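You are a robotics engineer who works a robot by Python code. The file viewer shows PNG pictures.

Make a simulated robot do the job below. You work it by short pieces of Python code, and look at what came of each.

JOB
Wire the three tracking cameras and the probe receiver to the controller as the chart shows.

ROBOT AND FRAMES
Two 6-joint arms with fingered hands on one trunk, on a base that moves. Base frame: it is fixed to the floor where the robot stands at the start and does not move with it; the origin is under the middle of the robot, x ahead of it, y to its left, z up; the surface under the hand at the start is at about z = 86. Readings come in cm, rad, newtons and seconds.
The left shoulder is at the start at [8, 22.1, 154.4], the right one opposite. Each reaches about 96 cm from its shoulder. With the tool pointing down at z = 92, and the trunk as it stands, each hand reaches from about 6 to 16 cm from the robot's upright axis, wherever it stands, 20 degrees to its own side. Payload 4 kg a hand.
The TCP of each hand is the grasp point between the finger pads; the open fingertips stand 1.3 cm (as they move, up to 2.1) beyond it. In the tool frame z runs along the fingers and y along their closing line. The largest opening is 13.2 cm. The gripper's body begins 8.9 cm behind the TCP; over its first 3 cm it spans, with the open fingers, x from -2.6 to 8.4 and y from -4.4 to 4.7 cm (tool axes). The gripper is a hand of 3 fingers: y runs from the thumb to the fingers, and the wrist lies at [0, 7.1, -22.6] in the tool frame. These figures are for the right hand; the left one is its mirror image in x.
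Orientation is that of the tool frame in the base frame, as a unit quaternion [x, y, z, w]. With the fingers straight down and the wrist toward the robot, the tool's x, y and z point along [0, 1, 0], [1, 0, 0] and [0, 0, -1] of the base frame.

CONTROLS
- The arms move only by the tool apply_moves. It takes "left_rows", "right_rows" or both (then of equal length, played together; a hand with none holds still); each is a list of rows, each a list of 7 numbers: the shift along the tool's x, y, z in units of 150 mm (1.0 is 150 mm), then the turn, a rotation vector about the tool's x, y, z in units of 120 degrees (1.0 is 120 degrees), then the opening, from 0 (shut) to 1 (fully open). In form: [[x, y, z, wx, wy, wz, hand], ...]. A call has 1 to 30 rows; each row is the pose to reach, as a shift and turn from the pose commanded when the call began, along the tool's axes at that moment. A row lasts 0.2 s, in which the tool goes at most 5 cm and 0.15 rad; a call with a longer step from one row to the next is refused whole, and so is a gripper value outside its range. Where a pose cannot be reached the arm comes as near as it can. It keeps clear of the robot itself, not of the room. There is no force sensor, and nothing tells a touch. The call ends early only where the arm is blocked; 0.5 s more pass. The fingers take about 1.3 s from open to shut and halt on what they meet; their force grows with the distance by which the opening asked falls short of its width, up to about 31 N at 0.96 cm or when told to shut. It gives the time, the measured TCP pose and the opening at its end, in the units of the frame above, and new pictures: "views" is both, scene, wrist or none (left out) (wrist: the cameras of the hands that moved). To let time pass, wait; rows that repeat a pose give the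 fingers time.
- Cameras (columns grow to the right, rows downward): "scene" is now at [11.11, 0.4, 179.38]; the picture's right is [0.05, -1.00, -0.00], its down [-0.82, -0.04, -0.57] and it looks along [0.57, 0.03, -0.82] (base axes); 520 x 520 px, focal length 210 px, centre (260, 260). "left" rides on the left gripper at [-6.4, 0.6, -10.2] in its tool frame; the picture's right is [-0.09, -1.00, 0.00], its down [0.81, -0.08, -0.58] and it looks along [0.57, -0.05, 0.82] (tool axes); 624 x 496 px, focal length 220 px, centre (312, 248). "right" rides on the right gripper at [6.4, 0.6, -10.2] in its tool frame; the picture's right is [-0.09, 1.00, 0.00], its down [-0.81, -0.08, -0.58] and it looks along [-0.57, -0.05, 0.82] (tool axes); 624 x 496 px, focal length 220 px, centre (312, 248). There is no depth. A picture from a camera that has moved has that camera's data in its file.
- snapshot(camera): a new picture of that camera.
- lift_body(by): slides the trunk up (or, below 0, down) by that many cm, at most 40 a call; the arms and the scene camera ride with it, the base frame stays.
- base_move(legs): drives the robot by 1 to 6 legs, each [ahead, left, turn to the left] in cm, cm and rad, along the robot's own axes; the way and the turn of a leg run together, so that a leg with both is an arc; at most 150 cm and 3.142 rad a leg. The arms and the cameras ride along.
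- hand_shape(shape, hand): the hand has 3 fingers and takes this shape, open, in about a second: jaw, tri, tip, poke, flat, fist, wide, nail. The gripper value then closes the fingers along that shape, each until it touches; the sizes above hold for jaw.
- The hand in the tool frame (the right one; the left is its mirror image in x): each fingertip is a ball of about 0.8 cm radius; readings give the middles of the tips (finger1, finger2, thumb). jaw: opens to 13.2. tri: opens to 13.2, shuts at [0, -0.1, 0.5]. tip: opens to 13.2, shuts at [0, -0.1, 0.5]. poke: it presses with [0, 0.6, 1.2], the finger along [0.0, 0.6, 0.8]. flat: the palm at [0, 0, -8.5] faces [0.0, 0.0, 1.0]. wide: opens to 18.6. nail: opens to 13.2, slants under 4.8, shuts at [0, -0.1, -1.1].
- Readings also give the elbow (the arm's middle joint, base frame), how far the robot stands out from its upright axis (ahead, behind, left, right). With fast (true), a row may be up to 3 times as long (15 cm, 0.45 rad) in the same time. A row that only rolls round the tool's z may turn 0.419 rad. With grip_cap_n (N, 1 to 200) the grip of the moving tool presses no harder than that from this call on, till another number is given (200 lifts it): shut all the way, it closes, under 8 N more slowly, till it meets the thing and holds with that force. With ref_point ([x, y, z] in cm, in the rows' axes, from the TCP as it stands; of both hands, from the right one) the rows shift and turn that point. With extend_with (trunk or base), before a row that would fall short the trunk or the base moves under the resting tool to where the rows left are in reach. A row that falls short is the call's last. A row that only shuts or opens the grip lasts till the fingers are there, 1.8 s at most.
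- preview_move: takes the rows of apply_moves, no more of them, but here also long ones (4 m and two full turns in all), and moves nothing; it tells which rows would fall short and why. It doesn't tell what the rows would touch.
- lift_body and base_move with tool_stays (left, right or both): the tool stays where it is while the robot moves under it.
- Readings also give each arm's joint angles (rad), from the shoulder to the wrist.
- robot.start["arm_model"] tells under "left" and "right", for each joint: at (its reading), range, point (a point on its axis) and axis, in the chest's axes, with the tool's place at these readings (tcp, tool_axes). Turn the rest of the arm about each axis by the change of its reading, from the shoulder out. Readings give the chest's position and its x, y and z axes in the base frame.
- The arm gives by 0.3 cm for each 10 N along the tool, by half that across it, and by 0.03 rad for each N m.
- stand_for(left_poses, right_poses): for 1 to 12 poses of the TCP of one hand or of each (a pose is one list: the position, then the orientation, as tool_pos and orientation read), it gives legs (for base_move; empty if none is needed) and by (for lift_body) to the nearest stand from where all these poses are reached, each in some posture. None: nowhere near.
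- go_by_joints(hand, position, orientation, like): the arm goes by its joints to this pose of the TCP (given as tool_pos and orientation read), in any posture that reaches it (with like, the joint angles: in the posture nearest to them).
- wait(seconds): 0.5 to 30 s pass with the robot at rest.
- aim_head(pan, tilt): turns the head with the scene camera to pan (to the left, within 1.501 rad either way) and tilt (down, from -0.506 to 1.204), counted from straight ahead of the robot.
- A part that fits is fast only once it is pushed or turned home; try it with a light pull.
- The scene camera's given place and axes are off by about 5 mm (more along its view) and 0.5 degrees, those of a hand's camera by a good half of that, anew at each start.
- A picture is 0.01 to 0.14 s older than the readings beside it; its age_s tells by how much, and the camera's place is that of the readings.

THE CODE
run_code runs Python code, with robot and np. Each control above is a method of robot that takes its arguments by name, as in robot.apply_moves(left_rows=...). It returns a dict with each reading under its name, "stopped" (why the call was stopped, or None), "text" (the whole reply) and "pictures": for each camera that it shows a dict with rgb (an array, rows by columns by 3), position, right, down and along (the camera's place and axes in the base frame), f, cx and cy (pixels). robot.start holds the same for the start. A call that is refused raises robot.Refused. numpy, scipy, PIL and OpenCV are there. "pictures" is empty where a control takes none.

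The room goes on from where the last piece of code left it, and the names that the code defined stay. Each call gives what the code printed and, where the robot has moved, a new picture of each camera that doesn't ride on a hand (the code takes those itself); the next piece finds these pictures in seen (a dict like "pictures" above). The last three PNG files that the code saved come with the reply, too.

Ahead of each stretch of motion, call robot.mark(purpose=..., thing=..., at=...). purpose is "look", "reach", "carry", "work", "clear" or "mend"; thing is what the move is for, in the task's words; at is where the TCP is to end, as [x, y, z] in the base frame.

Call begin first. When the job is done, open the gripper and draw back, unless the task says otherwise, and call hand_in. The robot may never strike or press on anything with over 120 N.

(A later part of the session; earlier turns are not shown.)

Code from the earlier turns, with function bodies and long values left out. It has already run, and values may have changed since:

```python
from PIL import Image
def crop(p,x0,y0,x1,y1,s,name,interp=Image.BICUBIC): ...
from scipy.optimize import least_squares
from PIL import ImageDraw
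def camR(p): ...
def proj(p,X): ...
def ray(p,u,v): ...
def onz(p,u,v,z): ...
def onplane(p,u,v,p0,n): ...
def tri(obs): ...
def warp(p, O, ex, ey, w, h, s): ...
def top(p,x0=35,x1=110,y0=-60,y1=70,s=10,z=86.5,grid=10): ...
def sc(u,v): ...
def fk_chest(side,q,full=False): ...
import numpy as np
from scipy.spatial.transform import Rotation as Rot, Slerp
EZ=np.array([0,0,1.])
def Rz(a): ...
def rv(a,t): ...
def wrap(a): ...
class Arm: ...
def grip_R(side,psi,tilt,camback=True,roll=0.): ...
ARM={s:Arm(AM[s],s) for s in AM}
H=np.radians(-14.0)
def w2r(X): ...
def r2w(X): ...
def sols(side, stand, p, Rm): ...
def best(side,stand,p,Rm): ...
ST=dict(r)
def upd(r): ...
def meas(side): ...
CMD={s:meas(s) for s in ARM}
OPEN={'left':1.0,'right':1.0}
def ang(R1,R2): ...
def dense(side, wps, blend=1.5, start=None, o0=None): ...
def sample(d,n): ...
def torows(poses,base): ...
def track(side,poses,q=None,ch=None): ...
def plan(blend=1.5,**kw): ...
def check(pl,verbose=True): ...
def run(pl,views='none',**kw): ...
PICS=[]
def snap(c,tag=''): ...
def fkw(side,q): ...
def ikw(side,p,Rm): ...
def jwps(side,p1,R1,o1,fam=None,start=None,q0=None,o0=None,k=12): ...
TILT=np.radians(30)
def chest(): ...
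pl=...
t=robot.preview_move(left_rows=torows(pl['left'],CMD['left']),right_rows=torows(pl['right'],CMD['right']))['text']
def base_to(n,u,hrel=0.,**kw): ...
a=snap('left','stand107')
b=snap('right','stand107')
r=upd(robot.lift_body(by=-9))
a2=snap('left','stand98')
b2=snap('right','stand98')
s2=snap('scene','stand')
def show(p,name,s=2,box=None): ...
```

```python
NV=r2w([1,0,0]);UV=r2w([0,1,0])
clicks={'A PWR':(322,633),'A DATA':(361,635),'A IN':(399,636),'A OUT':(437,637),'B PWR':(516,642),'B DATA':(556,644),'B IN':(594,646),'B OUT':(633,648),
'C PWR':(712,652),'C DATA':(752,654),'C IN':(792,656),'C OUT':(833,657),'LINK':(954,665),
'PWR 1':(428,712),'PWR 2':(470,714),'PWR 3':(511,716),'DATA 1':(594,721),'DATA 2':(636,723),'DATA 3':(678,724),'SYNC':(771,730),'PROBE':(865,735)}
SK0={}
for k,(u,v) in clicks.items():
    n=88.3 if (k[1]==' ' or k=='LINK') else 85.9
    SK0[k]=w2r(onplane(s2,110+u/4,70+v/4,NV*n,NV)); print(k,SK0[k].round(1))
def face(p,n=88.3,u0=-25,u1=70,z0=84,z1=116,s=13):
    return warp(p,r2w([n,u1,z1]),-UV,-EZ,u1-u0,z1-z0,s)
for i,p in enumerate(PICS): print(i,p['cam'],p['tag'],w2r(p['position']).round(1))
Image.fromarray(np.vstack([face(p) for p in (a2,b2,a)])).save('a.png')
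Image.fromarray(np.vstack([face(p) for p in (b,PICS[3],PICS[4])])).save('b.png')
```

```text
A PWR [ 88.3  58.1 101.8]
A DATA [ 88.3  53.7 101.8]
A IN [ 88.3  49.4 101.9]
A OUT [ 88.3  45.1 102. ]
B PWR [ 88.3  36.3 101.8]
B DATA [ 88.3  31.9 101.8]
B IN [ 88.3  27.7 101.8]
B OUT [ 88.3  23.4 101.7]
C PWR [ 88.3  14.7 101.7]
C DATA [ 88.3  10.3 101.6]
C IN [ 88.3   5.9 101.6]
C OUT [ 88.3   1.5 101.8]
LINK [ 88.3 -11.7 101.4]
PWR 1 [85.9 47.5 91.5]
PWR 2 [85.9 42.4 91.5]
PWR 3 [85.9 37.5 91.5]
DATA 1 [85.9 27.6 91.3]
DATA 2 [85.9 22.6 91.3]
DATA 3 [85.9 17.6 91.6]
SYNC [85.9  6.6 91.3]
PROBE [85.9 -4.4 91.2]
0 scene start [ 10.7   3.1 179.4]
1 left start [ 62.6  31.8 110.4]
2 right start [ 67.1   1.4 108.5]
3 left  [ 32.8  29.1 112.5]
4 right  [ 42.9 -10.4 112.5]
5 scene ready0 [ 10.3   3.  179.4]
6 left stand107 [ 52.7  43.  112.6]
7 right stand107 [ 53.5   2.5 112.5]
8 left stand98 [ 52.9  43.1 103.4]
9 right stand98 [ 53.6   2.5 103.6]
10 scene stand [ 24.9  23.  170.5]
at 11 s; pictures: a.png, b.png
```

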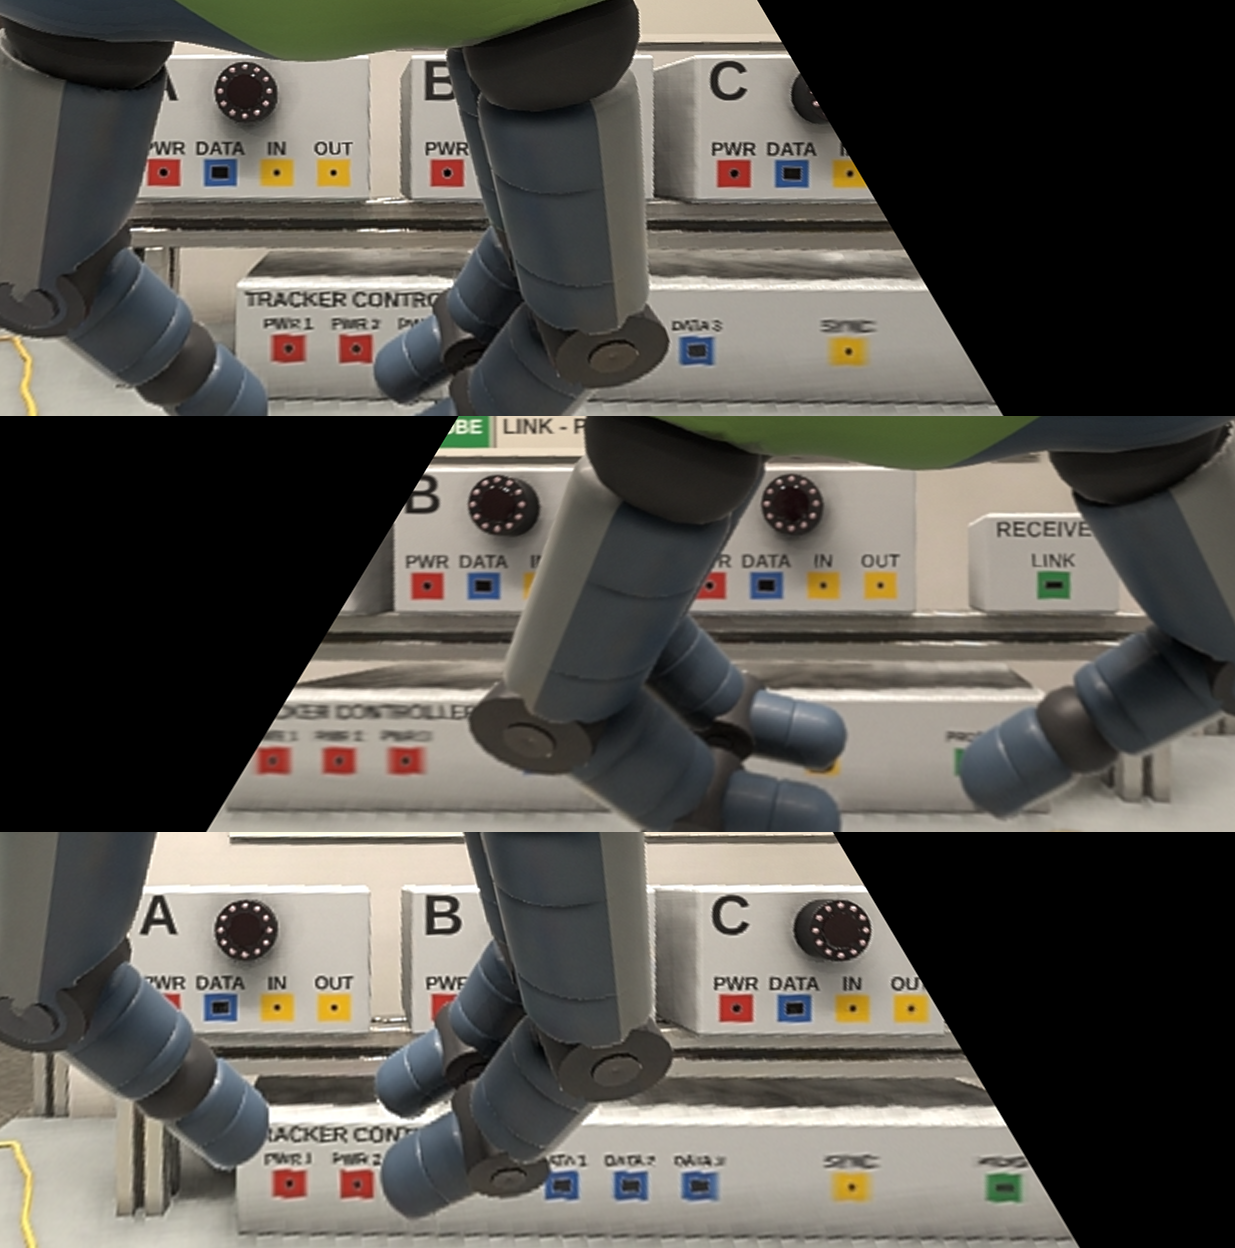

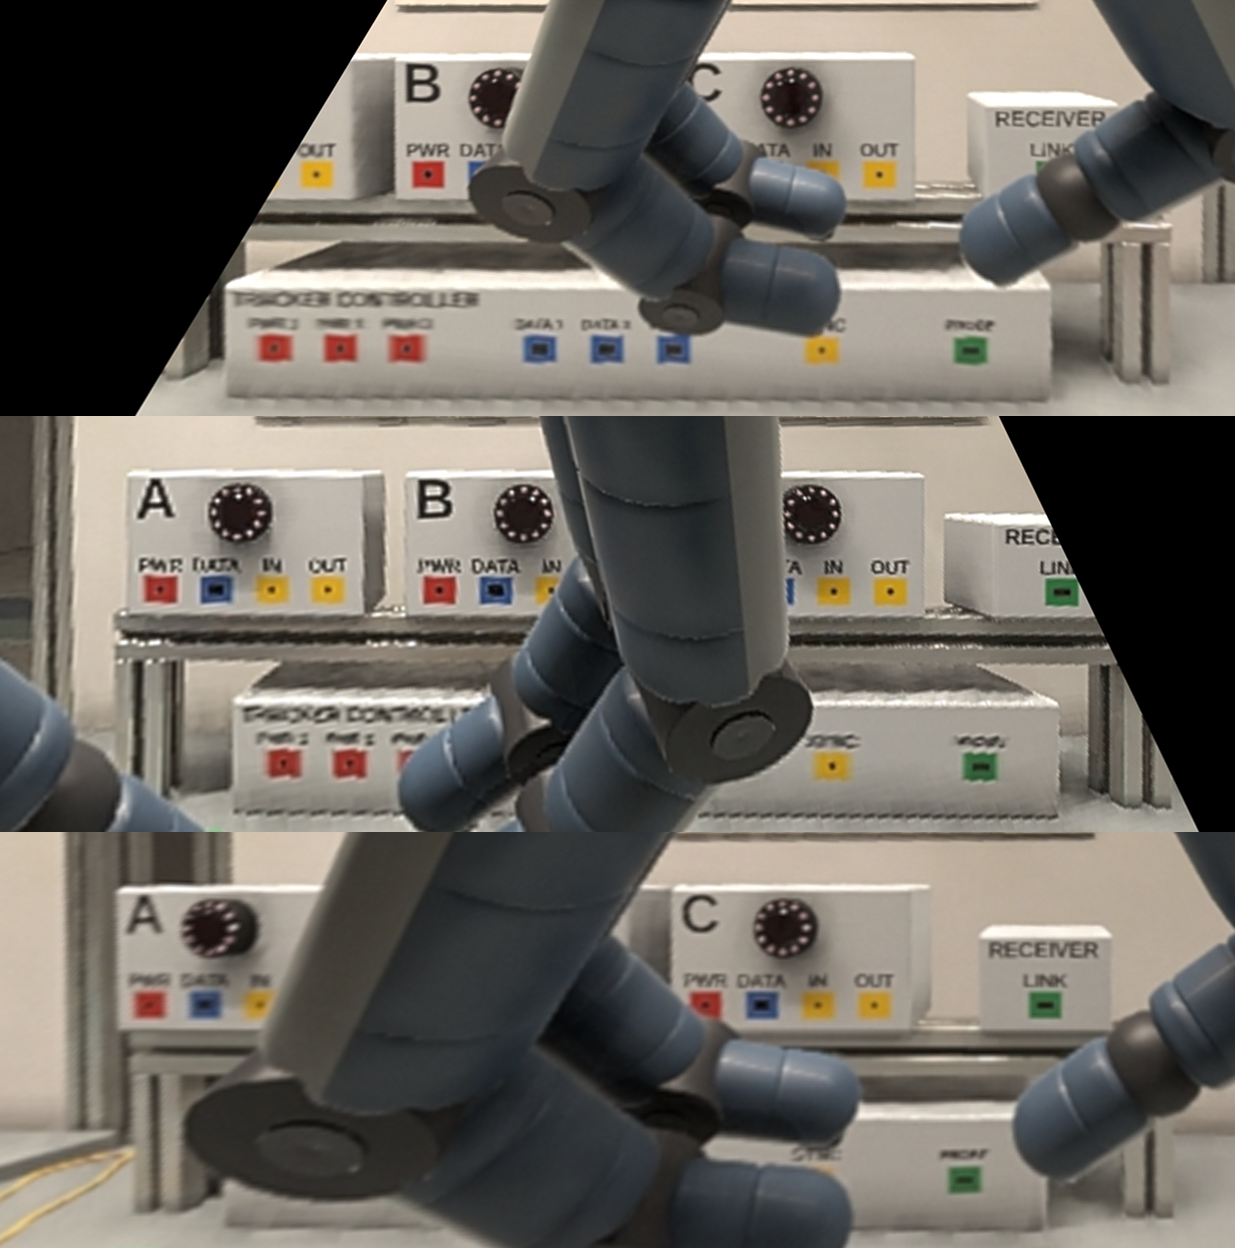

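```python
from scipy import ndimage as ndi
def kind(k): return 'r' if 'PWR' in k else 'b' if 'DATA' in k else 'g' if k in('LINK','PROBE') else 'y'
def chroma(im,c):
    f=im.astype(np.float32); R,G,B=f[...,0],f[...,1],f[...,2]
    return {'r':R-(G+B)/2,'b':B-R,'g':G-(R+B)/2,'y':(R+G)/2-B}[c]
def detect(p,k,X,half=2.6,s=20,minc=35):
    O=r2w(X+np.array([0,half,half]))
    uv=proj(p,r2w(X)); Hh,Ww=p['rgb'].shape[:2]
    if (r2w(X)-p['position'])@p['along']<2 or not(3<uv[0]<Ww-3 and 3<uv[1]<Hh-3): return None
    im=warp(p,O,-UV,-EZ,2*half,2*half,s); c=chroma(im,kind(k))
    hi=np.percentile(c,92); lo=np.percentile(c,35)
    if hi-lo<minc: return None
    m=c>(hi+lo)/2; lab,nl=ndi.label(ndi.binary_fill_holes(m))
    if nl==0: return None
    cs=ndi.center_of_mass(m,lab,range(1,nl+1)); ar=ndi.sum(lab>0,lab,range(1,nl+1))
    j=np.argmin([np.hypot(a-half*s,b-half*s)+(1e3 if A<2.5*s*s else 0) for (a,b),A in zip(cs,ar)]); M=lab==j+1
    cy,cx=ndi.center_of_mass(M); A=M.sum()/s/s
    if M[0].any() or M[-1].any() or M[:,0].any() or M[:,-1].any(): return None
    I,J=np.meshgrid(np.arange(M.shape[1]),np.arange(M.shape[0])); w=np.sqrt(A)*s/2
    sq=(abs(I-cx)<w)&(abs(J-cy)<w); iou=(sq&M).sum()/(sq|M).sum()
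    # soft centroid over the rim only
    soft=np.clip((c-lo)/(np.median(c[ndi.binary_erosion(M,iterations=4)&m])-lo),0,1)
    inner=ndi.binary_erosion(M,iterations=4); outer=ndi.binary_dilation(M,iterations=5)
    soft=np.clip((soft-.2)/.6,0,1); soft[inner]=1; soft[~outer]=0
    cy,cx=ndi.center_of_mass(soft)
    Xc=O-UV*(cx+.5)/s-EZ*(cy+.5)/s
    if (im.max(2)==0).mean()>0.15: return None
    return dict(uv=proj(p,Xc),X=w2r(Xc),size=np.sqrt(A),iou=iou)
SK={}
for k,X in SK0.items(): SK[k]=np.array([86.7,X[1]-(0.3 if X[2]>100 else 0),103.0 if X[2]>100 else 90.3])
OBS=[]
for i,p in enumerate(PICS):
    o={k:detect(p,k,SK[k],minc=25 if p['cam']=='scene' else 35) for k in SK}
    o={k:v for k,v in o.items() if v}
    print(i,p['cam'],[(k,*v['X'][1:].round(2).tolist(),round(float(v['size']),2),round(float(v['iou']),2)) for k,v in o.items()])
    p['det']=o
```

```text
0 scene [('A OUT', 44.48, 103.5, 2.48, 0.84), ('B PWR', 36.05, 103.44, 2.6, 0.85), ('B DATA', 31.87, 103.4, 2.62, 0.85), ('B IN', 27.54, 103.35, 2.5, 0.85), ('B OUT', 23.42, 103.37, 2.51, 0.85), ('C PWR', 14.96, 103.3, 2.54, 0.82), ('C DATA', 10.56, 103.38, 2.54, 0.83), ('C IN', 6.32, 103.23, 2.4, 0.85), ('C OUT', 2.14, 103.27, 2.49, 0.87), ('PWR 1', 47.85, 90.37, 2.66, 0.81), ('PWR 2', 42.88, 90.33, 2.62, 0.81), ('PWR 3', 37.77, 90.34, 2.7, 0.81), ('DATA 1', 27.69, 90.27, 2.69, 0.82), ('DATA 2', 22.67, 90.27, 2.74, 0.82), ('DATA 3', 17.64, 90.21, 2.68, 0.82), ('SYNC', 6.49, 90.15, 2.65, 0.83)]
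1 left [('A DATA', 53.23, 102.54, 2.25, 0.85), ('A IN', 49.04, 102.53, 2.18, 0.86), ('A OUT', 44.86, 102.53, 2.17, 0.84), ('PWR 1', 48.18, 89.49, 2.25, 0.85), ('PWR 2', 43.18, 89.47, 2.2, 0.83), ('PWR 3', 38.16, 89.43, 2.22, 0.8)]
2 right [('PROBE', -4.78, 89.24, 2.27, 0.81)]
3 left [('A PWR', 56.82, 102.95, 2.24, 0.84), ('A DATA', 52.63, 102.93, 2.33, 0.84), ('A IN', 48.46, 102.89, 2.19, 0.83), ('A OUT', 44.32, 102.91, 2.19, 0.83), ('B PWR', 35.98, 102.88, 2.22, 0.83), ('B DATA', 31.79, 102.86, 2.34, 0.84), ('B IN', 28.17, 103.0, 1.88, 0.7), ('C IN', 6.52, 102.76, 2.18, 0.84), ('C OUT', 2.3, 102.77, 2.19, 0.82), ('PWR 1', 47.62, 89.98, 2.31, 0.82), ('PWR 2', 42.67, 89.94, 2.27, 0.83), ('SYNC', 6.66, 89.76, 2.29, 0.79), ('PROBE', -4.42, 89.7, 2.35, 0.8)]
4 right [('A IN', 48.05, 103.08, 2.06, 0.85), ('C PWR', 14.66, 103.16, 2.1, 0.79), ('C DATA', 10.6, 103.0, 2.3, 0.85), ('C IN', 6.42, 102.96, 2.16, 0.85), ('C OUT', 2.26, 103.01, 2.15, 0.84)]
5 scene [('A PWR', 57.2, 103.57, 2.58, 0.83), ('A DATA', 52.89, 103.54, 2.76, 0.86), ('A IN', 48.66, 103.45, 2.56, 0.84), ('A OUT', 44.5, 103.51, 2.47, 0.83), ('B PWR', 36.03, 103.45, 2.6, 0.84), ('B DATA', 31.87, 103.42, 2.64, 0.86), ('B IN', 27.53, 103.35, 2.5, 0.84), ('B OUT', 23.43, 103.39, 2.49, 0.85), ('C PWR', 14.95, 103.3, 2.54, 0.82), ('C DATA', 10.58, 103.36, 2.54, 0.83), ('C IN', 6.3, 103.24, 2.39, 0.85), ('C OUT', 2.16, 103.3, 2.5, 0.86), ('PWR 1', 47.92, 90.37, 2.61, 0.81), ('PWR 2', 42.89, 90.33, 2.62, 0.81), ('PWR 3', 37.77, 90.34, 2.67, 0.82), ('DATA 1', 27.65, 90.3, 2.69, 0.81), ('DATA 2', 22.66, 90.26, 2.7, 0.82), ('DATA 3', 17.6, 90.22, 2.72, 0.82), ('SYNC', 6.49, 90.15, 2.66, 0.81)]
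6 left [('A DATA', 52.59, 102.95, 2.28, 0.83), ('A IN', 48.39, 102.93, 2.18, 0.84), ('A OUT', 44.23, 102.95, 2.18, 0.84), ('B PWR', 36.49, 103.27, 1.77, 0.67), ('C PWR', 14.7, 102.89, 2.23, 0.83), ('C DATA', 10.43, 102.88, 2.3, 0.83), ('C IN', 6.14, 102.85, 2.22, 0.83), ('PWR 1', 47.52, 90.02, 2.22, 0.83), ('PWR 2', 42.53, 89.99, 2.24, 0.83), ('DATA 1', 27.46, 89.87, 2.33, 0.84), ('DATA 2', 22.46, 89.87, 2.37, 0.84), ('DATA 3', 17.39, 89.84, 2.4, 0.81), ('SYNC', 6.25, 89.78, 2.3, 0.79), ('PROBE', -4.99, 89.71, 2.37, 0.82)]
7 right [('B PWR', 35.46, 103.03, 2.14, 0.84), ('C IN', 6.2, 103.58, 1.47, 0.5), ('C OUT', 2.35, 103.03, 2.14, 0.83), ('PWR 1', 46.72, 90.31, 2.19, 0.81), ('PWR 2', 41.91, 90.3, 2.18, 0.82), ('PWR 3', 37.01, 90.28, 2.25, 0.78), ('DATA 1', 27.29, 90.23, 2.29, 0.85), ('DATA 2', 22.37, 90.22, 2.3, 0.83), ('DATA 3', 17.43, 90.24, 2.34, 0.84), ('SYNC', 6.59, 90.14, 2.15, 0.81), ('PROBE', -4.36, 90.12, 2.26, 0.82)]
8 left [('A PWR', 56.75, 102.76, 2.21, 0.86), ('A DATA', 52.61, 102.74, 2.26, 0.84), ('A IN', 48.42, 102.73, 2.19, 0.86), ('A OUT', 44.28, 102.73, 2.15, 0.84), ('B PWR', 35.94, 102.72, 2.2, 0.84), ('C PWR', 14.88, 102.68, 2.22, 0.84), ('C DATA', 10.63, 102.66, 2.28, 0.83), ('PWR 1', 47.6, 89.85, 2.21, 0.83), ('PWR 2', 42.63, 89.82, 2.22, 0.82), ('DATA 3', 17.61, 89.68, 2.33, 0.81), ('SYNC', 6.5, 89.62, 2.27, 0.79)]
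9 right [('B PWR', 35.52, 102.94, 2.16, 0.83), ('B DATA', 31.39, 102.94, 2.23, 0.84), ('C PWR', 14.43, 102.84, 1.85, 0.7), ('C DATA', 10.64, 102.97, 2.24, 0.84), ('C IN', 6.44, 102.96, 2.14, 0.86), ('C OUT', 2.28, 102.99, 2.13, 0.85), ('PWR 2', 41.98, 90.14, 2.17, 0.8), ('PWR 3', 37.1, 90.13, 2.24, 0.77)]
10 scene [('A PWR', 57.24, 103.51, 2.54, 0.86), ('A DATA', 52.91, 103.72, 2.56, 0.84), ('A IN', 48.67, 103.44, 2.47, 0.86), ('A OUT', 44.43, 103.55, 2.44, 0.86), ('B PWR', 35.98, 103.51, 2.44, 0.83), ('B DATA', 31.74, 103.4, 2.73, 0.87), ('B IN', 27.44, 103.44, 2.49, 0.86), ('B OUT', 23.27, 103.3, 2.53, 0.87), ('C PWR', 14.84, 103.26, 2.52, 0.87), ('C DATA', 10.51, 103.45, 2.52, 0.83), ('C IN', 6.26, 103.12, 2.49, 0.88), ('C OUT', 1.97, 103.31, 2.47, 0.86), ('PWR 1', 47.74, 90.34, 2.57, 0.8), ('PWR 2', 42.83, 90.4, 2.69, 0.84), ('PWR 3', 37.63, 90.24, 2.69, 0.83), ('DATA 1', 27.59, 90.17, 2.7, 0.85), ('DATA 2', 22.72, 90.26, 2.66, 0.81), ('DATA 3', 17.52, 90.17, 2.74, 0.86), ('SYNC', 6.47, 90.12, 2.63, 0.84)]
at 11 s; pictures: none, as the robot has not moved
```

```python
for p in PICS:
    if p['cam']!='scene':
        tp,tR=p['tool']; print(p['cam'],tR.T@(p['position']-tp),np.degrees(Rot.from_matrix(tR.T@camR(p)).as_rotvec()))
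def detect(p,k,X,half=2.6,s=20,minc=35):
    O=r2w(X+np.array([0,half,half]))
    uv=proj(p,r2w(X)); Hh,Ww=p['rgb'].shape[:2]
    if (r2w(X)-p['position'])@p['along']<2 or not(3<uv[0]<Ww-3 and 3<uv[1]<Hh-3): return None
    im=warp(p,O,-UV,-EZ,2*half,2*half,s); c=chroma(im,kind(k))
    hi=np.percentile(c,92); lo=np.percentile(c,35)
    if hi-lo<minc: return None
    m=c>(hi+lo)/2; lab,nl=ndi.label(ndi.binary_fill_holes(m))
    if nl==0: return None
    cs=ndi.center_of_mass(m,lab,range(1,nl+1)); ar=ndi.sum(lab>0,lab,range(1,nl+1))
    j=np.argmin([np.hypot(a-half*s,b-half*s)+(1e3 if A<2.5*s*s else 0) for (a,b),A in zip(cs,ar)]); M=lab==j+1
    if M[0].any() or M[-1].any() or M[:,0].any() or M[:,-1].any(): return None
    J,I=np.nonzero(M); w=np.sqrt(12)*I.std()/s; h=np.sqrt(12)*J.std()/s; fill=M.sum()/s/s/(w*h)
    e=ndi.binary_erosion(M,iterations=4)
    if not (e&m).any(): return None
    soft=np.clip((c-lo)/(np.median(c[e&m])-lo),0,1); outer=ndi.binary_dilation(M,iterations=5)
    soft=np.clip((soft-.2)/.6,0,1); soft[e]=1; soft[~outer]=0
    cy,cx=ndi.center_of_mass(soft)
    Xc=O-UV*(cx+.5)/s-EZ*(cy+.5)/s
    if (im.max(2)[outer]==0).any(): return None
    return dict(uv=proj(p,Xc),X=w2r(Xc),w=w,h=h,fill=fill)
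for i,p in enumerate(PICS):
    o={k:detect(p,k,SK[k],minc=25 if p['cam']=='scene' else 35) for k in SK}
    p['det']={k:v for k,v in o.items() if v}
    if p['cam']!='scene': print(i,[(k,round(v['w'].item(),2),round(v['h'].item(),2),round(v['fill'].item(),2)) for k,v in p['det'].items()])
```

```text
left [-6.356  0.295 -9.973] [-26.361  29.166 -92.059]
right [ 6.32   0.622 -9.842] [-26.528 -29.028  92.03 ]
left [ -6.531   0.589 -10.208] [-26.563  29.04  -92.033]
right [  6.533   0.46  -10.081] [-26.394 -29.038  92.051]
left [ -6.641   0.785 -10.301] [-26.563  28.996 -92.143]
right [ 6.439  0.765 -9.924] [-26.52  -29.276  91.874]
left [ -6.53    0.708 -10.017] [-26.427  29.031 -92.095]
right [ 6.572  0.602 -9.971] [-26.665 -29.166  91.942]
1 [('A DATA', 2.45, 2.05, 1.01), ('A IN', 2.35, 2.01, 1.0), ('A OUT', 2.36, 2.0, 1.0), ('PWR 1', 2.44, 2.05, 1.02), ('PWR 2', 2.42, 1.98, 1.01), ('PWR 3', 2.46, 1.98, 1.01)]
2 [('PROBE', 2.52, 2.02, 1.01)]
3 [('A PWR', 2.46, 2.0, 1.03), ('A DATA', 2.52, 2.1, 1.03), ('A IN', 2.38, 1.95, 1.03), ('A OUT', 2.37, 1.96, 1.03), ('B PWR', 2.42, 2.0, 1.02), ('B DATA', 2.53, 2.12, 1.02), ('B IN', 1.72, 2.2, 0.93), ('C IN', 2.39, 1.97, 1.02), ('C OUT', 2.39, 1.97, 1.02), ('PWR 1', 2.56, 2.01, 1.03), ('PWR 2', 2.47, 2.02, 1.03), ('SYNC', 2.58, 1.98, 1.03), ('PROBE', 2.6, 2.08, 1.02)]
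4 [('A IN', 2.04, 2.07, 1.0), ('C PWR', 2.33, 1.9, 1.0), ('C DATA', 2.45, 2.1, 1.03), ('C IN', 2.33, 1.95, 1.02), ('C OUT', 2.33, 1.92, 1.03)]
6 [('A DATA', 2.48, 2.06, 1.02), ('A IN', 2.39, 1.96, 1.01), ('A OUT', 2.38, 1.98, 1.01), ('B PWR', 1.88, 2.08, 0.8), ('C PWR', 2.46, 1.99, 1.01), ('C DATA', 2.52, 2.07, 1.02), ('C IN', 2.45, 1.99, 1.01), ('C OUT', 2.47, 2.0, 1.02), ('PWR 1', 2.42, 1.98, 1.03), ('PWR 2', 2.45, 2.02, 1.01), ('DATA 1', 2.53, 2.11, 1.02), ('DATA 2', 2.61, 2.13, 1.01), ('DATA 3', 2.67, 2.11, 1.02), ('SYNC', 2.61, 2.0, 1.02), ('PROBE', 2.63, 2.09, 1.02)]
7 [('A OUT', 2.31, 1.94, 1.02), ('B PWR', 2.33, 1.93, 1.01), ('C IN', 2.33, 1.12, 0.82), ('C OUT', 2.36, 1.92, 1.01), ('PWR 1', 2.42, 1.93, 1.03), ('PWR 2', 2.42, 1.94, 1.01), ('PWR 3', 2.55, 1.94, 1.02), ('DATA 1', 2.48, 2.05, 1.03), ('DATA 2', 2.54, 2.05, 1.02), ('DATA 3', 2.56, 2.12, 1.01), ('SYNC', 2.37, 1.9, 1.02), ('PROBE', 2.47, 1.99, 1.03)]
8 [('A PWR', 2.41, 2.0, 1.01), ('A DATA', 2.47, 2.05, 1.01), ('A IN', 2.38, 1.98, 1.01), ('A OUT', 2.36, 1.96, 1.0), ('C PWR', 2.42, 2.01, 1.01), ('C DATA', 2.51, 2.05, 1.01), ('PWR 1', 2.42, 1.97, 1.02), ('PWR 2', 2.45, 1.99, 1.01), ('DATA 3', 2.57, 2.08, 1.01), ('SYNC', 2.57, 1.97, 1.02)]
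9 [('B PWR', 2.35, 1.96, 1.01), ('B DATA', 2.44, 2.01, 1.01), ('C PWR', 1.95, 2.12, 0.82), ('C DATA', 2.45, 2.02, 1.01), ('C IN', 2.33, 1.94, 1.01), ('C OUT', 2.32, 1.94, 1.01), ('PWR 2', 2.39, 1.93, 1.02), ('PWR 3', 2.53, 1.94, 1.02)]
at 11 s; pictures: none, as the robot has not moved
```

```python
KEYS=list(SK); UP={k:SK[k][2]>100 for k in KEYS}
def good(p,v):
    if p['cam']=='scene': return v['fill']>0.95
    return v['fill']>0.97 and 2.25<v['w']<2.75 and 1.85<v['h']<2.2
def corr(p,m,e=None):
    Rc=camR(p); q=dict(p); R2=Rc@Rot.from_rotvec(m[3:]).as_matrix(); pos=p['position']+Rc@m[:3]
    if e is not None: pos=pos+e[:3]; R2=Rot.from_rotvec(e[3:]).as_matrix()@R2
    q['position']=pos; q['right'],q['down'],q['along']=R2.T; return q
def ba(idx,sp=None,verbose=True,extra=None):
    obs=[(i,[k for k,v in PICS[i].get('det',{}).items() if good(PICS[i],v)]) for i in idx]; obs=[o for o in obs if o[1]]
    CI={'left':0,'right':6,'scene':12}; nk=len(KEYS)
    def unpack(x):
        g=x[18:23]; S={k:np.array([g[0 if UP[k] else 1]+g[2]*(x[23+j]-22),x[23+j],g[3 if UP[k] else 4]]) for j,k in enumerate(KEYS)}
        return S
    def res(x,split=False):
        S=unpack(x); out=[]
        for j,(i,ks) in enumerate(obs):
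            p=PICS[i]; e=x[23+nk+6*j:29+nk+6*j] if sp else None
            q=corr(p,x[CI[p['cam']]:CI[p['cam']]+6],e)
            out.append((proj(q,r2w([S[k] for k in ks]))-np.array([p['det'][k]['uv'] for k in ks])))
        if split: return out
        out=[o.ravel()/0.12 for o in out]
        out.append(x[:18]/np.array([.3]*3+[.006]*3+[.3]*3+[.006]*3+[.6]*3+[.01]*3))
        if sp: out.append(x[23+nk:]/np.tile([sp[0]]*3+[sp[1]]*3,len(obs)))
        return np.concatenate(out)
    x0=np.r_[np.zeros(18),86.7,86.7,0,103,90,[SK[k][1] for k in KEYS],np.zeros(6*len(obs) if sp else 0)]
    so=least_squares(res,x0,loss='soft_l1',f_scale=2.); x=so.x
    sd=np.sqrt(np.diag(np.linalg.inv(so.jac.T@so.jac)))
    if verbose:
        for c,j in CI.items(): print(c,x[j:j+3],np.degrees(x[j+3:j+6]),'sd',sd[j:j+3],np.degrees(sd[j+3:j+6]))
        print('geom',x[18:23],sd[18:23],'cost',so.cost)
        for j,((i,ks),e) in enumerate(zip(obs,res(x,True))): print(i,PICS[i]['cam'],len(ks),'mean',e.mean(0).round(2),'rms',e.std(0).round(2),*( (x[23+nk+6*j:26+nk+6*j].round(2),np.degrees(x[26+nk+6*j:29+nk+6*j]).round(2)) if sp else ()))
    return {c:x[j:j+6] for c,j in CI.items()},unpack(x),x
M_,S_,x=ba(range(len(PICS)))
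M_,S_,x=ba(range(len(PICS)),sp=(0.1,0.002))
print({k:v.round(2).tolist() for k,v in S_.items()})
```

```text
Traceback (most recent call last):
  File "code15", line 35, in <module>
    M_,S_,x=ba(range(len(PICS)))
            ~~^^^^^^^^^^^^^^^^^^
  File "code15", line 29, in ba
    sd=np.sqrt(np.diag(np.linalg.inv(so.jac.T@so.jac)))
                       ~~~~~~~~~~~~~^^^^^^^^^^^^^^^^^
numpy.linalg.LinAlgError: Singular matrix
at 11 s; pictures: none, as the robot has not moved
```

```python
for k,u in {'A PWR':56.8,'A DATA':52.6,'A IN':48.4,'A OUT':44.2,'B PWR':35.8,'B DATA':31.6,'B IN':27.4,'B OUT':23.2,'C PWR':14.8,'C DATA':10.6,'C IN':6.4,'C OUT':2.2,'LINK':-10.5}.items(): SK[k]=np.array([86.7,u,102.9])
for k in KEYS:
    if not UP[k]: SK[k][2]=90.0
def det_all(p,pp=None):
    pp=pp or p
    o={k:detect(pp,k,SK[k],half=2.2,minc=25 if p['cam']=='scene' else 30) for k in SK}
    p['det']={k:v for k,v in o.items() if v}
for p in PICS: det_all(p)
print([(i,p['det']['LINK']['X']) for i,p in enumerate(PICS) if 'LINK' in p['det']])
_inv=np.linalg.inv
M_,S_,x=ba(range(len(PICS)))
M_,S_,x=ba(range(len(PICS)),sp=(0.1,0.002))
print({k:v.round(2).tolist() for k,v in S_.items()})
```

```text
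[(4, array([ 86.7  , -10.398, 103.059])), (5, array([ 86.7  , -10.642, 103.241])), (9, array([ 86.7  , -10.424, 103.018])), (10, array([ 86.7  , -10.833, 103.153]))]
left [-0.04   0.185 -0.936] [ 0.049  0.269 -0.097] sd [0.043 0.135 0.177] [0.036 0.064 0.033]
right [-0.478  0.155 -0.701] [ 0.268  0.591 -0.09 ] sd [0.059 0.157 0.136] [0.045 0.067 0.033]
scene [0.13  0.538 0.422] [ 0.096 -0.078 -0.071] sd [0.119 0.101 0.235] [0.053 0.063 0.065]
geom [ 86.194  86.18    0.004 103.273  90.264] [0.079 0.077 0.001 0.198 0.197] cost 498.25822930133234
0 scene 16 mean [ 0. -0.] rms [0.08 0.04]
1 left 6 mean [-0.06  0.04] rms [0.19 0.19]
2 right 1 mean [-0.95  1.07] rms [0. 0.]
3 left 12 mean [-0.33 -0.14] rms [0.27 0.16]
4 right 7 mean [0.   0.15] rms [0.35 0.17]
5 scene 20 mean [-0.01  0.  ] rms [0.07 0.05]
6 left 14 mean [ 0.97 -0.22] rms [0.81 0.31]
7 right 10 mean [-0.01 -0.11] rms [0.26 0.22]
8 left 10 mean [-0.27  0.37] rms [0.4  0.28]
9 right 8 mean [ 0.02 -0.09] rms [0.09 0.19]
10 scene 20 mean [0.02 0.  ] rms [0.12 0.13]
left [ 0.09  -0.176 -0.309] [-0.018  0.144 -0.135] sd [0.087 0.152 0.188] [0.099 0.119 0.087]
right [-0.081 -0.158 -0.353] [0.31  0.243 0.014] sd [0.118 0.164 0.163] [0.13  0.132 0.085]
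scene [-0.444  0.299  1.107] [-0.02   0.157  0.029] sd [0.251 0.233 0.316] [0.141 0.14  0.126]
geom [ 86.539  86.52    0.005 102.756  89.734] [0.116 0.114 0.002 0.211 0.212] cost 53.96985253489721
0 scene 16 mean [ 0. -0.] rms [0.07 0.04] [ 0.03  0.   -0.02] [ 0.01 -0.   -0.  ]
1 left 6 mean [-0.  0.] rms [0.07 0.03] [ 0.02 -0.04  0.11] [ 0.08 -0.08 -0.04]
2 right 1 mean [-0.    0.01] rms [0. 0.] [-0.01 -0.06  0.02] [-0.03 -0.   -0.02]
3 left 12 mean [ 0. -0.] rms [0.03 0.05] [-0.02 -0.03 -0.02] [-0.04  0.03  0.01]
4 right 7 mean [ 0. -0.] rms [0.02 0.15] [0.01 0.04 0.01] [ 0.01 -0.   -0.01]
5 scene 20 mean [ 0. -0.] rms [0.08 0.04] [ 0. -0.  0.] [ 0.01 -0.01 -0.01]
6 left 14 mean [0. 0.] rms [0.06 0.06] [ 0.13  0.05 -0.09] [ 0.11 -0.01  0.06]
7 right 10 mean [-0.01 -0.  ] rms [0.09 0.07] [-0.09 -0.06 -0.02] [0.04 0.02 0.04]
8 left 10 mean [-0.  0.] rms [0.05 0.04] [-0.03  0.04  0.06] [-0.04  0.01  0.05]
9 right 8 mean [0. 0.] rms [0.05 0.08] [-0.01  0.04 -0.04] [-0.04  0.04  0.02]
10 scene 20 mean [0.   0.01] rms [0.11 0.13] [-0.02  0.02 -0.  ] [-0.02  0.02  0.01]
{'A PWR': [86.72, 57.18, 102.76], 'A DATA': [86.7, 52.96, 102.76], 'A IN': [86.68, 48.72, 102.76], 'A OUT': [86.66, 44.52, 102.76], 'B PWR': [86.61, 36.11, 102.76], 'B DATA': [86.59, 31.9, 102.76], 'B IN': [86.57, 27.62, 102.76], 'B OUT': [86.55, 23.52, 102.76], 'C PWR': [86.5, 15.05, 102.76], 'C DATA': [86.48, 10.82, 102.76], 'C IN': [86.46, 6.59, 102.76], 'C OUT': [86.44, 2.39, 102.76], 'LINK': [86.37, -10.32, 102.76], 'PWR 1': [86.65, 47.84, 89.73], 'PWR 2': [86.63, 42.84, 89.73], 'PWR 3': [86.6, 37.8, 89.73], 'DATA 1': [86.55, 27.76, 89.73], 'DATA 2': [86.52, 22.77, 89.73], 'DATA 3': [86.5, 17.75, 89.73], 'SYNC': [86.44, 6.73, 89.73], 'PROBE': [86.38, -4.31, 89.73]}
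at 11 s; pictures: none, as the robot has not moved
```

```python
SW={k:r2w(v) for k,v in S_.items()}
H=H-x[20]; RH=Rz(H); NV=r2w([1,0,0]);UV=r2w([0,1,0]); print(np.degrees(H))
Sr={k:w2r(v) for k,v in SW.items()}
NP=np.mean([v[0] for v in Sr.values()]); print(NP,{k:round(v[1].item(),2) for k,v in Sr.items()})
MOUNT=dict(M_)
rel={'A PWR':54.6,'A DATA':50.4,'A IN':46.2,'A OUT':42,'B PWR':33.6,'B DATA':29.4,'B IN':25.2,'B OUT':21,'C PWR':12.6,'C DATA':8.4,'C IN':4.2,'C OUT':0,'LINK':-12.7,
 'PWR 1':45.3,'PWR 2':40.3,'PWR 3':35.3,'DATA 1':25.3,'DATA 2':20.3,'DATA 3':15.3,'SYNC':4.3,'PROBE':-6.7}
d=np.array([Sr[k][1]-rel[k] for k in KEYS]); print(d.round(2)); A=np.polyfit([rel[k] for k in KEYS],d,1); print(A)
U0=d.mean()
SK={k:np.array([NP,U0+rel[k],102.75 if UP[k] else 89.75]) for k in KEYS}
def loc(p,sp=(0.08,0.0012),verbose=False,redo=True):
    """picture with its camera pose refined on the socket patches"""
    m=MOUNT[p['cam']]; q=corr(p,m)
    if redo or 'det' not in p: det_all(p,q)
    ks=[k for k,v in p['det'].items() if good(p,v)]
    e=np.zeros(6)
    if ks:
        X=r2w([SK[k] for k in ks]); uv=np.array([p['det'][k]['uv'] for k in ks])
        f=lambda e: np.r_[(proj(corr(p,m,e),X)-uv).ravel()/0.12,e[:3]/sp[0],e[3:]/sp[1]]
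        so=least_squares(f,e,loss='soft_l1',f_scale=2.); e=so.x
        if verbose: print('loc',p['cam'],len(ks),ks if len(ks)<7 else '','e',w2r(e[:3]).round(2),np.degrees(w2r(e[3:])).round(2),'rms px',(so.fun[:-6]*.12).std().round(2))
    q=corr(p,m,e); q['e']=e; q['nk']=len(ks); return q
Q=[loc(p,verbose=True) for p in PICS]
def gridface(q,n,u0,u1,z0,z1,s,step=1):
    im=Image.fromarray(face(q,n,u0,u1,z0,z1,s)); d=ImageDraw.Draw(im)
    for z in np.arange(np.ceil(z0),z1,step): d.line([0,(z1-z)*s,8,(z1-z)*s],fill=(255,0,255)); d.text((10,(z1-z)*s-5),f'{z:g}',fill=(200,0,200))
    for u in np.arange(np.ceil(u0),u1,step): d.line([(u1-u)*s,0,(u1-u)*s,8],fill=(255,0,255)); d.text(((u1-u)*s-5,10),f'{u:g}',fill=(200,0,200))
    return im
gridface(Q[1],NP,32,58,84,112,40).save('a.png')
def rtop(q,n0,n1,u0,u1,s,z=86.55,step=1):
    im=Image.fromarray(warp(q,r2w([n1,u1,z]),-UV,-NV,u1-u0,n1-n0,s)); d=ImageDraw.Draw(im)
    for n in np.arange(np.ceil(n0/step)*step,n1,step): d.line([0,(n1-n)*s,8,(n1-n)*s],fill=(255,0,255)); d.text((10,(n1-n)*s-5),f'{n:g}',fill=(200,0,200))
    for u in np.arange(np.ceil(u0/step)*step,u1,step): d.line([(u1-u)*s,0,(u1-u)*s,8],fill=(255,0,255)); d.text(((u1-u)*s-5,10),f'{u:g}',fill=(200,0,200))
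    return im
def hcat(ims):
    o=Image.new('RGB',(sum(i.width for i in ims),max(i.height for i in ims)));x=0
    for i in ims: o.paste(i,(x,0));x+=i.width
    return o
def vcat(ims):
    o=Image.new('RGB',(max(i.width for i in ims),sum(i.height for i in ims)));y=0
    for i in ims: o.paste(i,(0,y));y+=i.height
    return o
hcat([rtop(Q[i],55,80,-2,10,36) for i in (2,9,7)]).save('b.png')
vcat([rtop(Q[i],56,72,20,58,30) for i in (8,6)]).save('c.png')
```

```text
-14.298181193767853
86.41611092375877 {'A PWR': 57.63, 'A DATA': 53.41, 'A IN': 49.17, 'A OUT': 44.97, 'B PWR': 36.56, 'B DATA': 32.35, 'B IN': 28.07, 'B OUT': 23.97, 'C PWR': 15.5, 'C DATA': 11.27, 'C IN': 7.04, 'C OUT': 2.84, 'LINK': -9.87, 'PWR 1': 48.29, 'PWR 2': 43.29, 'PWR 3': 38.25, 'DATA 1': 28.21, 'DATA 2': 23.22, 'DATA 3': 18.2, 'SYNC': 7.18, 'PROBE': -3.86}
[3.03 3.01 2.97 2.97 2.96 2.95 2.87 2.97 2.9  2.87 2.84 2.84 2.83 2.99 2.99 2.95 2.91 2.92 2.9  2.88 2.84]
[0.003 2.855]
loc scene 16  e [ 0.09  0.04 -0.09] [-0.   -0.01 -0.01] rms px 0.09
loc left 6 ['A DATA', 'A IN', 'A OUT', 'PWR 1', 'PWR 2', 'PWR 3'] e [ 0.08 -0.03  0.09] [ 0.04 -0.06 -0.06] rms px 0.07
loc right 1 ['PROBE'] e [0.03 0.   0.03] [-0.   -0.01  0.  ] rms px 0.0
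loc left 12  e [ 0.15 -0.04 -0.05] [-0.04  0.03  0.  ] rms px 0.06
loc right 8  e [ 0.04  0.19 -0.02] [-0.01 -0.   -0.07] rms px 0.2
loc scene 20  e [ 0.1   0.05 -0.11] [ 0.   -0.01 -0.01] rms px 0.09
loc left 14  e [ 0.21  0.03 -0.13] [0.11 0.02 0.07] rms px 0.09
loc right 11  e [-0.    0.01 -0.06] [ 0.01 -0.    0.02] rms px 0.08
loc left 10  e [ 0.06 -0.01  0.04] [-0.04 -0.02  0.04] rms px 0.07
loc right 8  e [ 0.05  0.14 -0.06] [-0.06  0.   -0.04] rms px 0.09
loc scene 20  e [ 0.08  0.01 -0.15] [-0.02  0.    0.01] rms px 0.13
at 11 s; pictures: a.png, b.png, c.png
```

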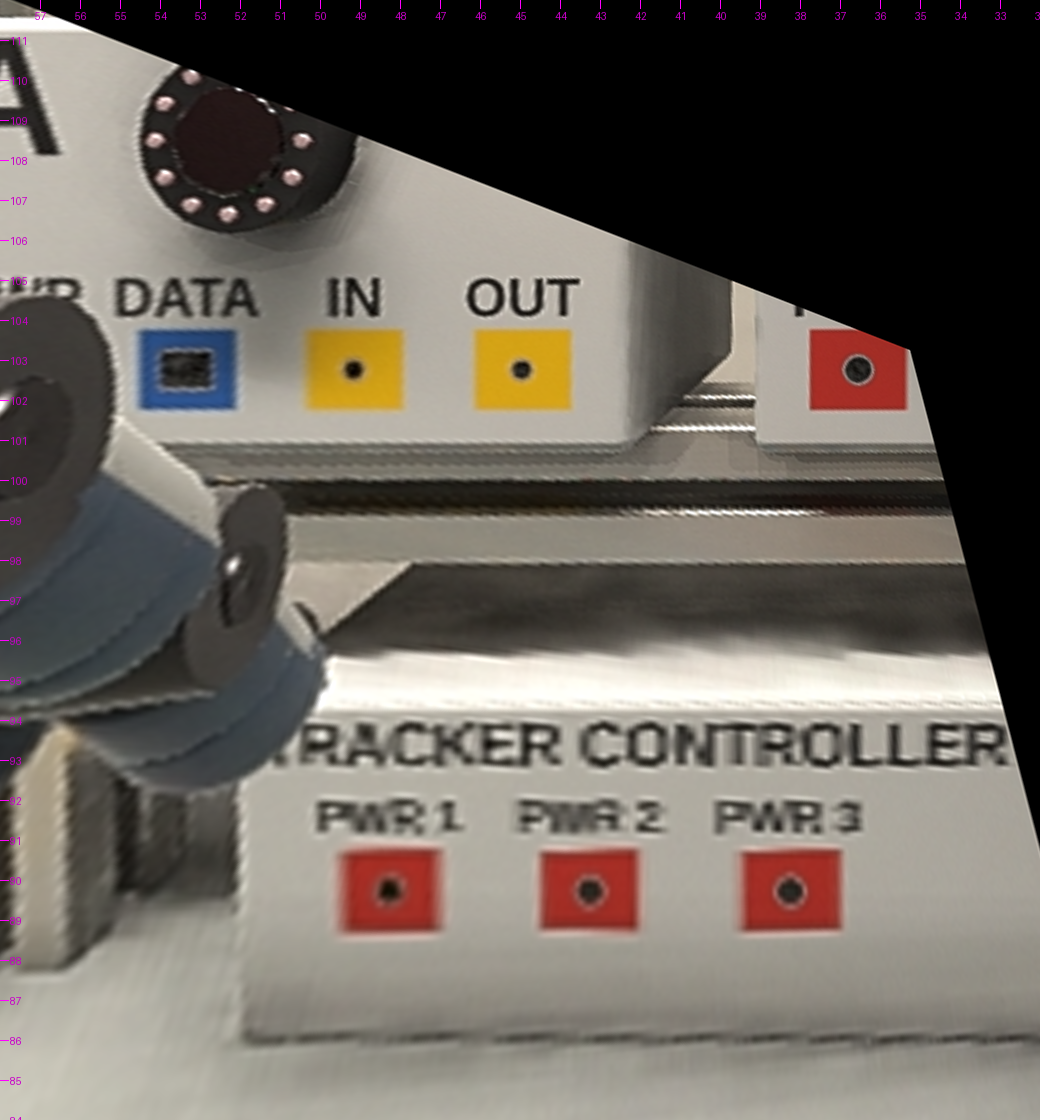

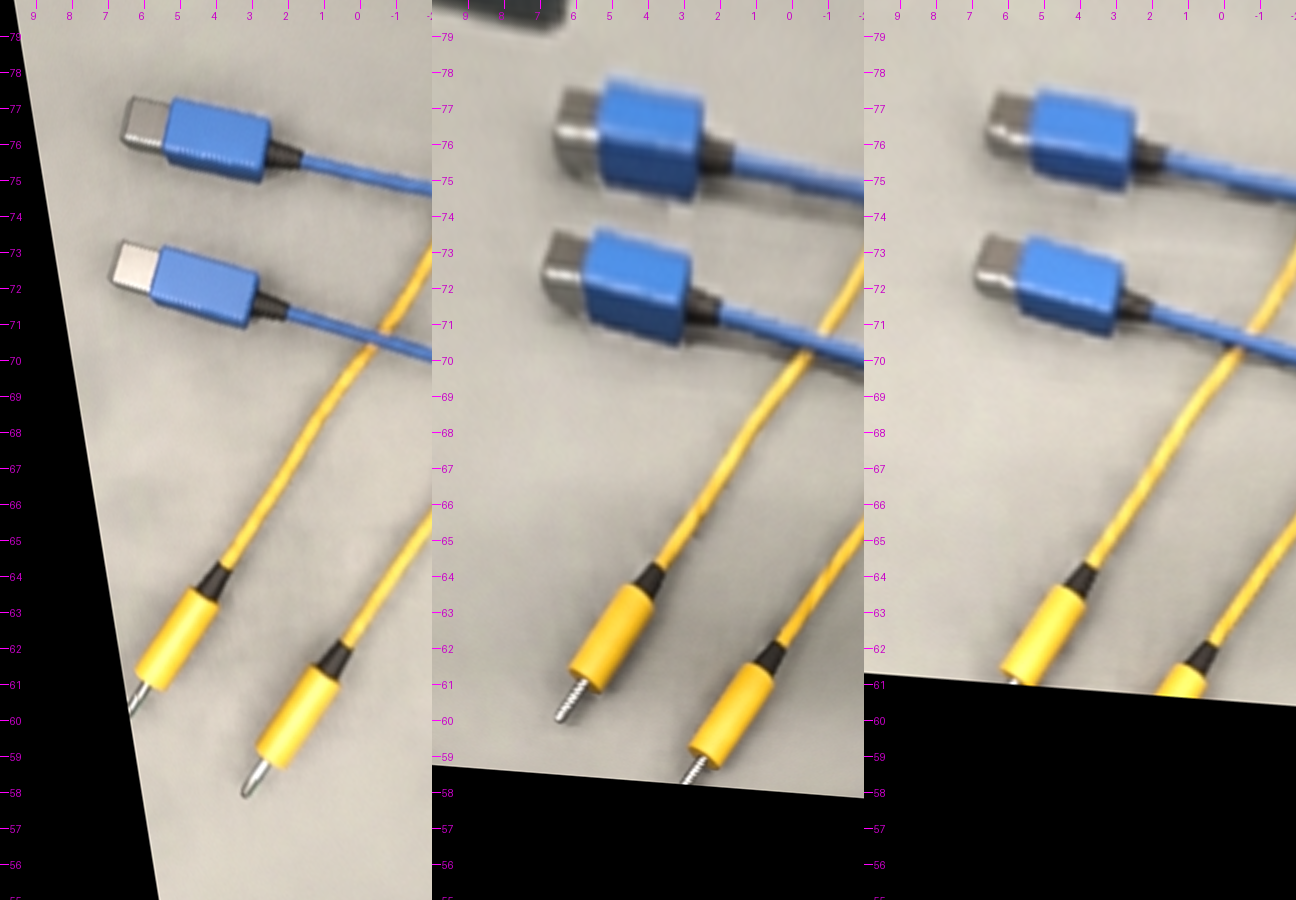

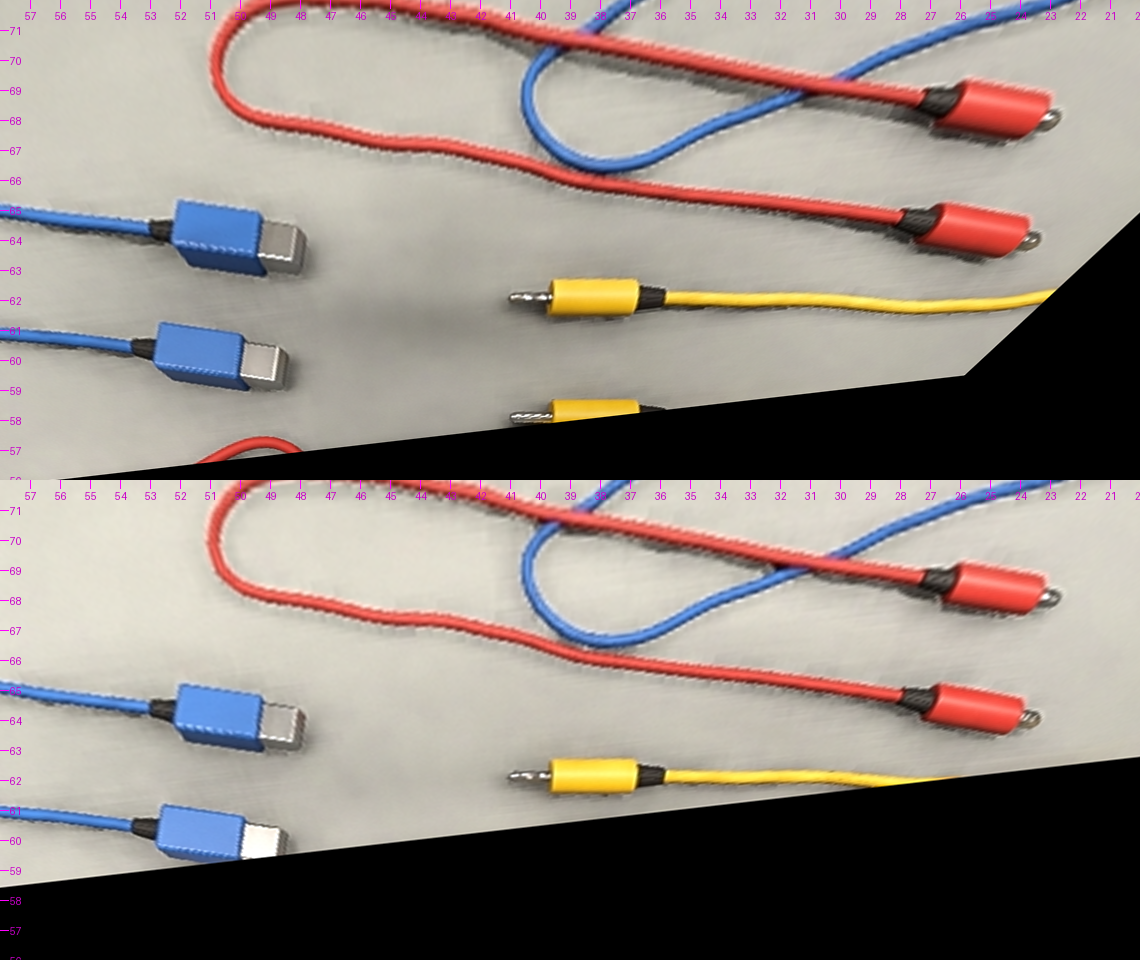

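```python
# nominal camera-in-tool from all readings
CT={}
for s in ARM:
    ps=[p for p in PICS if p['cam']==s]
    CT[s]=(np.mean([p['tool'][1].T@(p['position']-p['tool'][0]) for p in ps],0),Rot.from_matrix([p['tool'][1].T@camR(p) for p in ps]).mean().as_matrix())
    print(s,CT[s][0],CT[s][1].T)
def toolcam(p):
    s=p['cam']; q=dict(p); q['position']=CT[s][0]; q['right'],q['down'],q['along']=CT[s][1].T
    return corr(q,MOUNT[s])
def prof(p,x,s=45):
    q=toolcam(p); im=Image.fromarray(warp(q,[x,-9,-10],[0,1,0],[0,0,1],18,13,s)); d=ImageDraw.Draw(im)
    for y in range(-8,9):
        for z in range(-9,3):
            u,v=(y+9)*s,(z+10)*s; d.ellipse([u-1,v-1,u+1,v+1],fill=(255,0,255))
        d.text(((y+9)*s,2),str(y),fill=(255,255,0))
    for z in range(-9,3): d.text((2,(z+10)*s),str(z),fill=(255,255,0))
    for t in p['st'][p['cam']+'_fingertips']:
        if abs(t[0]-x)<.3: u,v=(t[1]+9)*s,(t[2]+10)*s; d.ellipse([u-.8*s,v-.8*s,u+.8*s,v+.8*s],outline=(255,0,0))
    return im
vcat([prof(PICS[8],-1.2),prof(PICS[8],0)]).save('a.png')
vcat([prof(PICS[9],1.2),prof(PICS[9],0)]).save('b.png')
show(PICS[5],'c.png',6,(170,240,370,400))
```

```text
left [ -6.515   0.595 -10.125] [[-0.094 -0.996  0.   ]
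 [ 0.815 -0.077 -0.574]
 [ 0.572 -0.053  0.819]]
right [ 6.466  0.612 -9.954] [[-0.092  0.996  0.   ]
 [-0.814 -0.075 -0.575]
 [-0.573 -0.053  0.818]]
at 11 s; pictures: a.png, b.png, c.png
```

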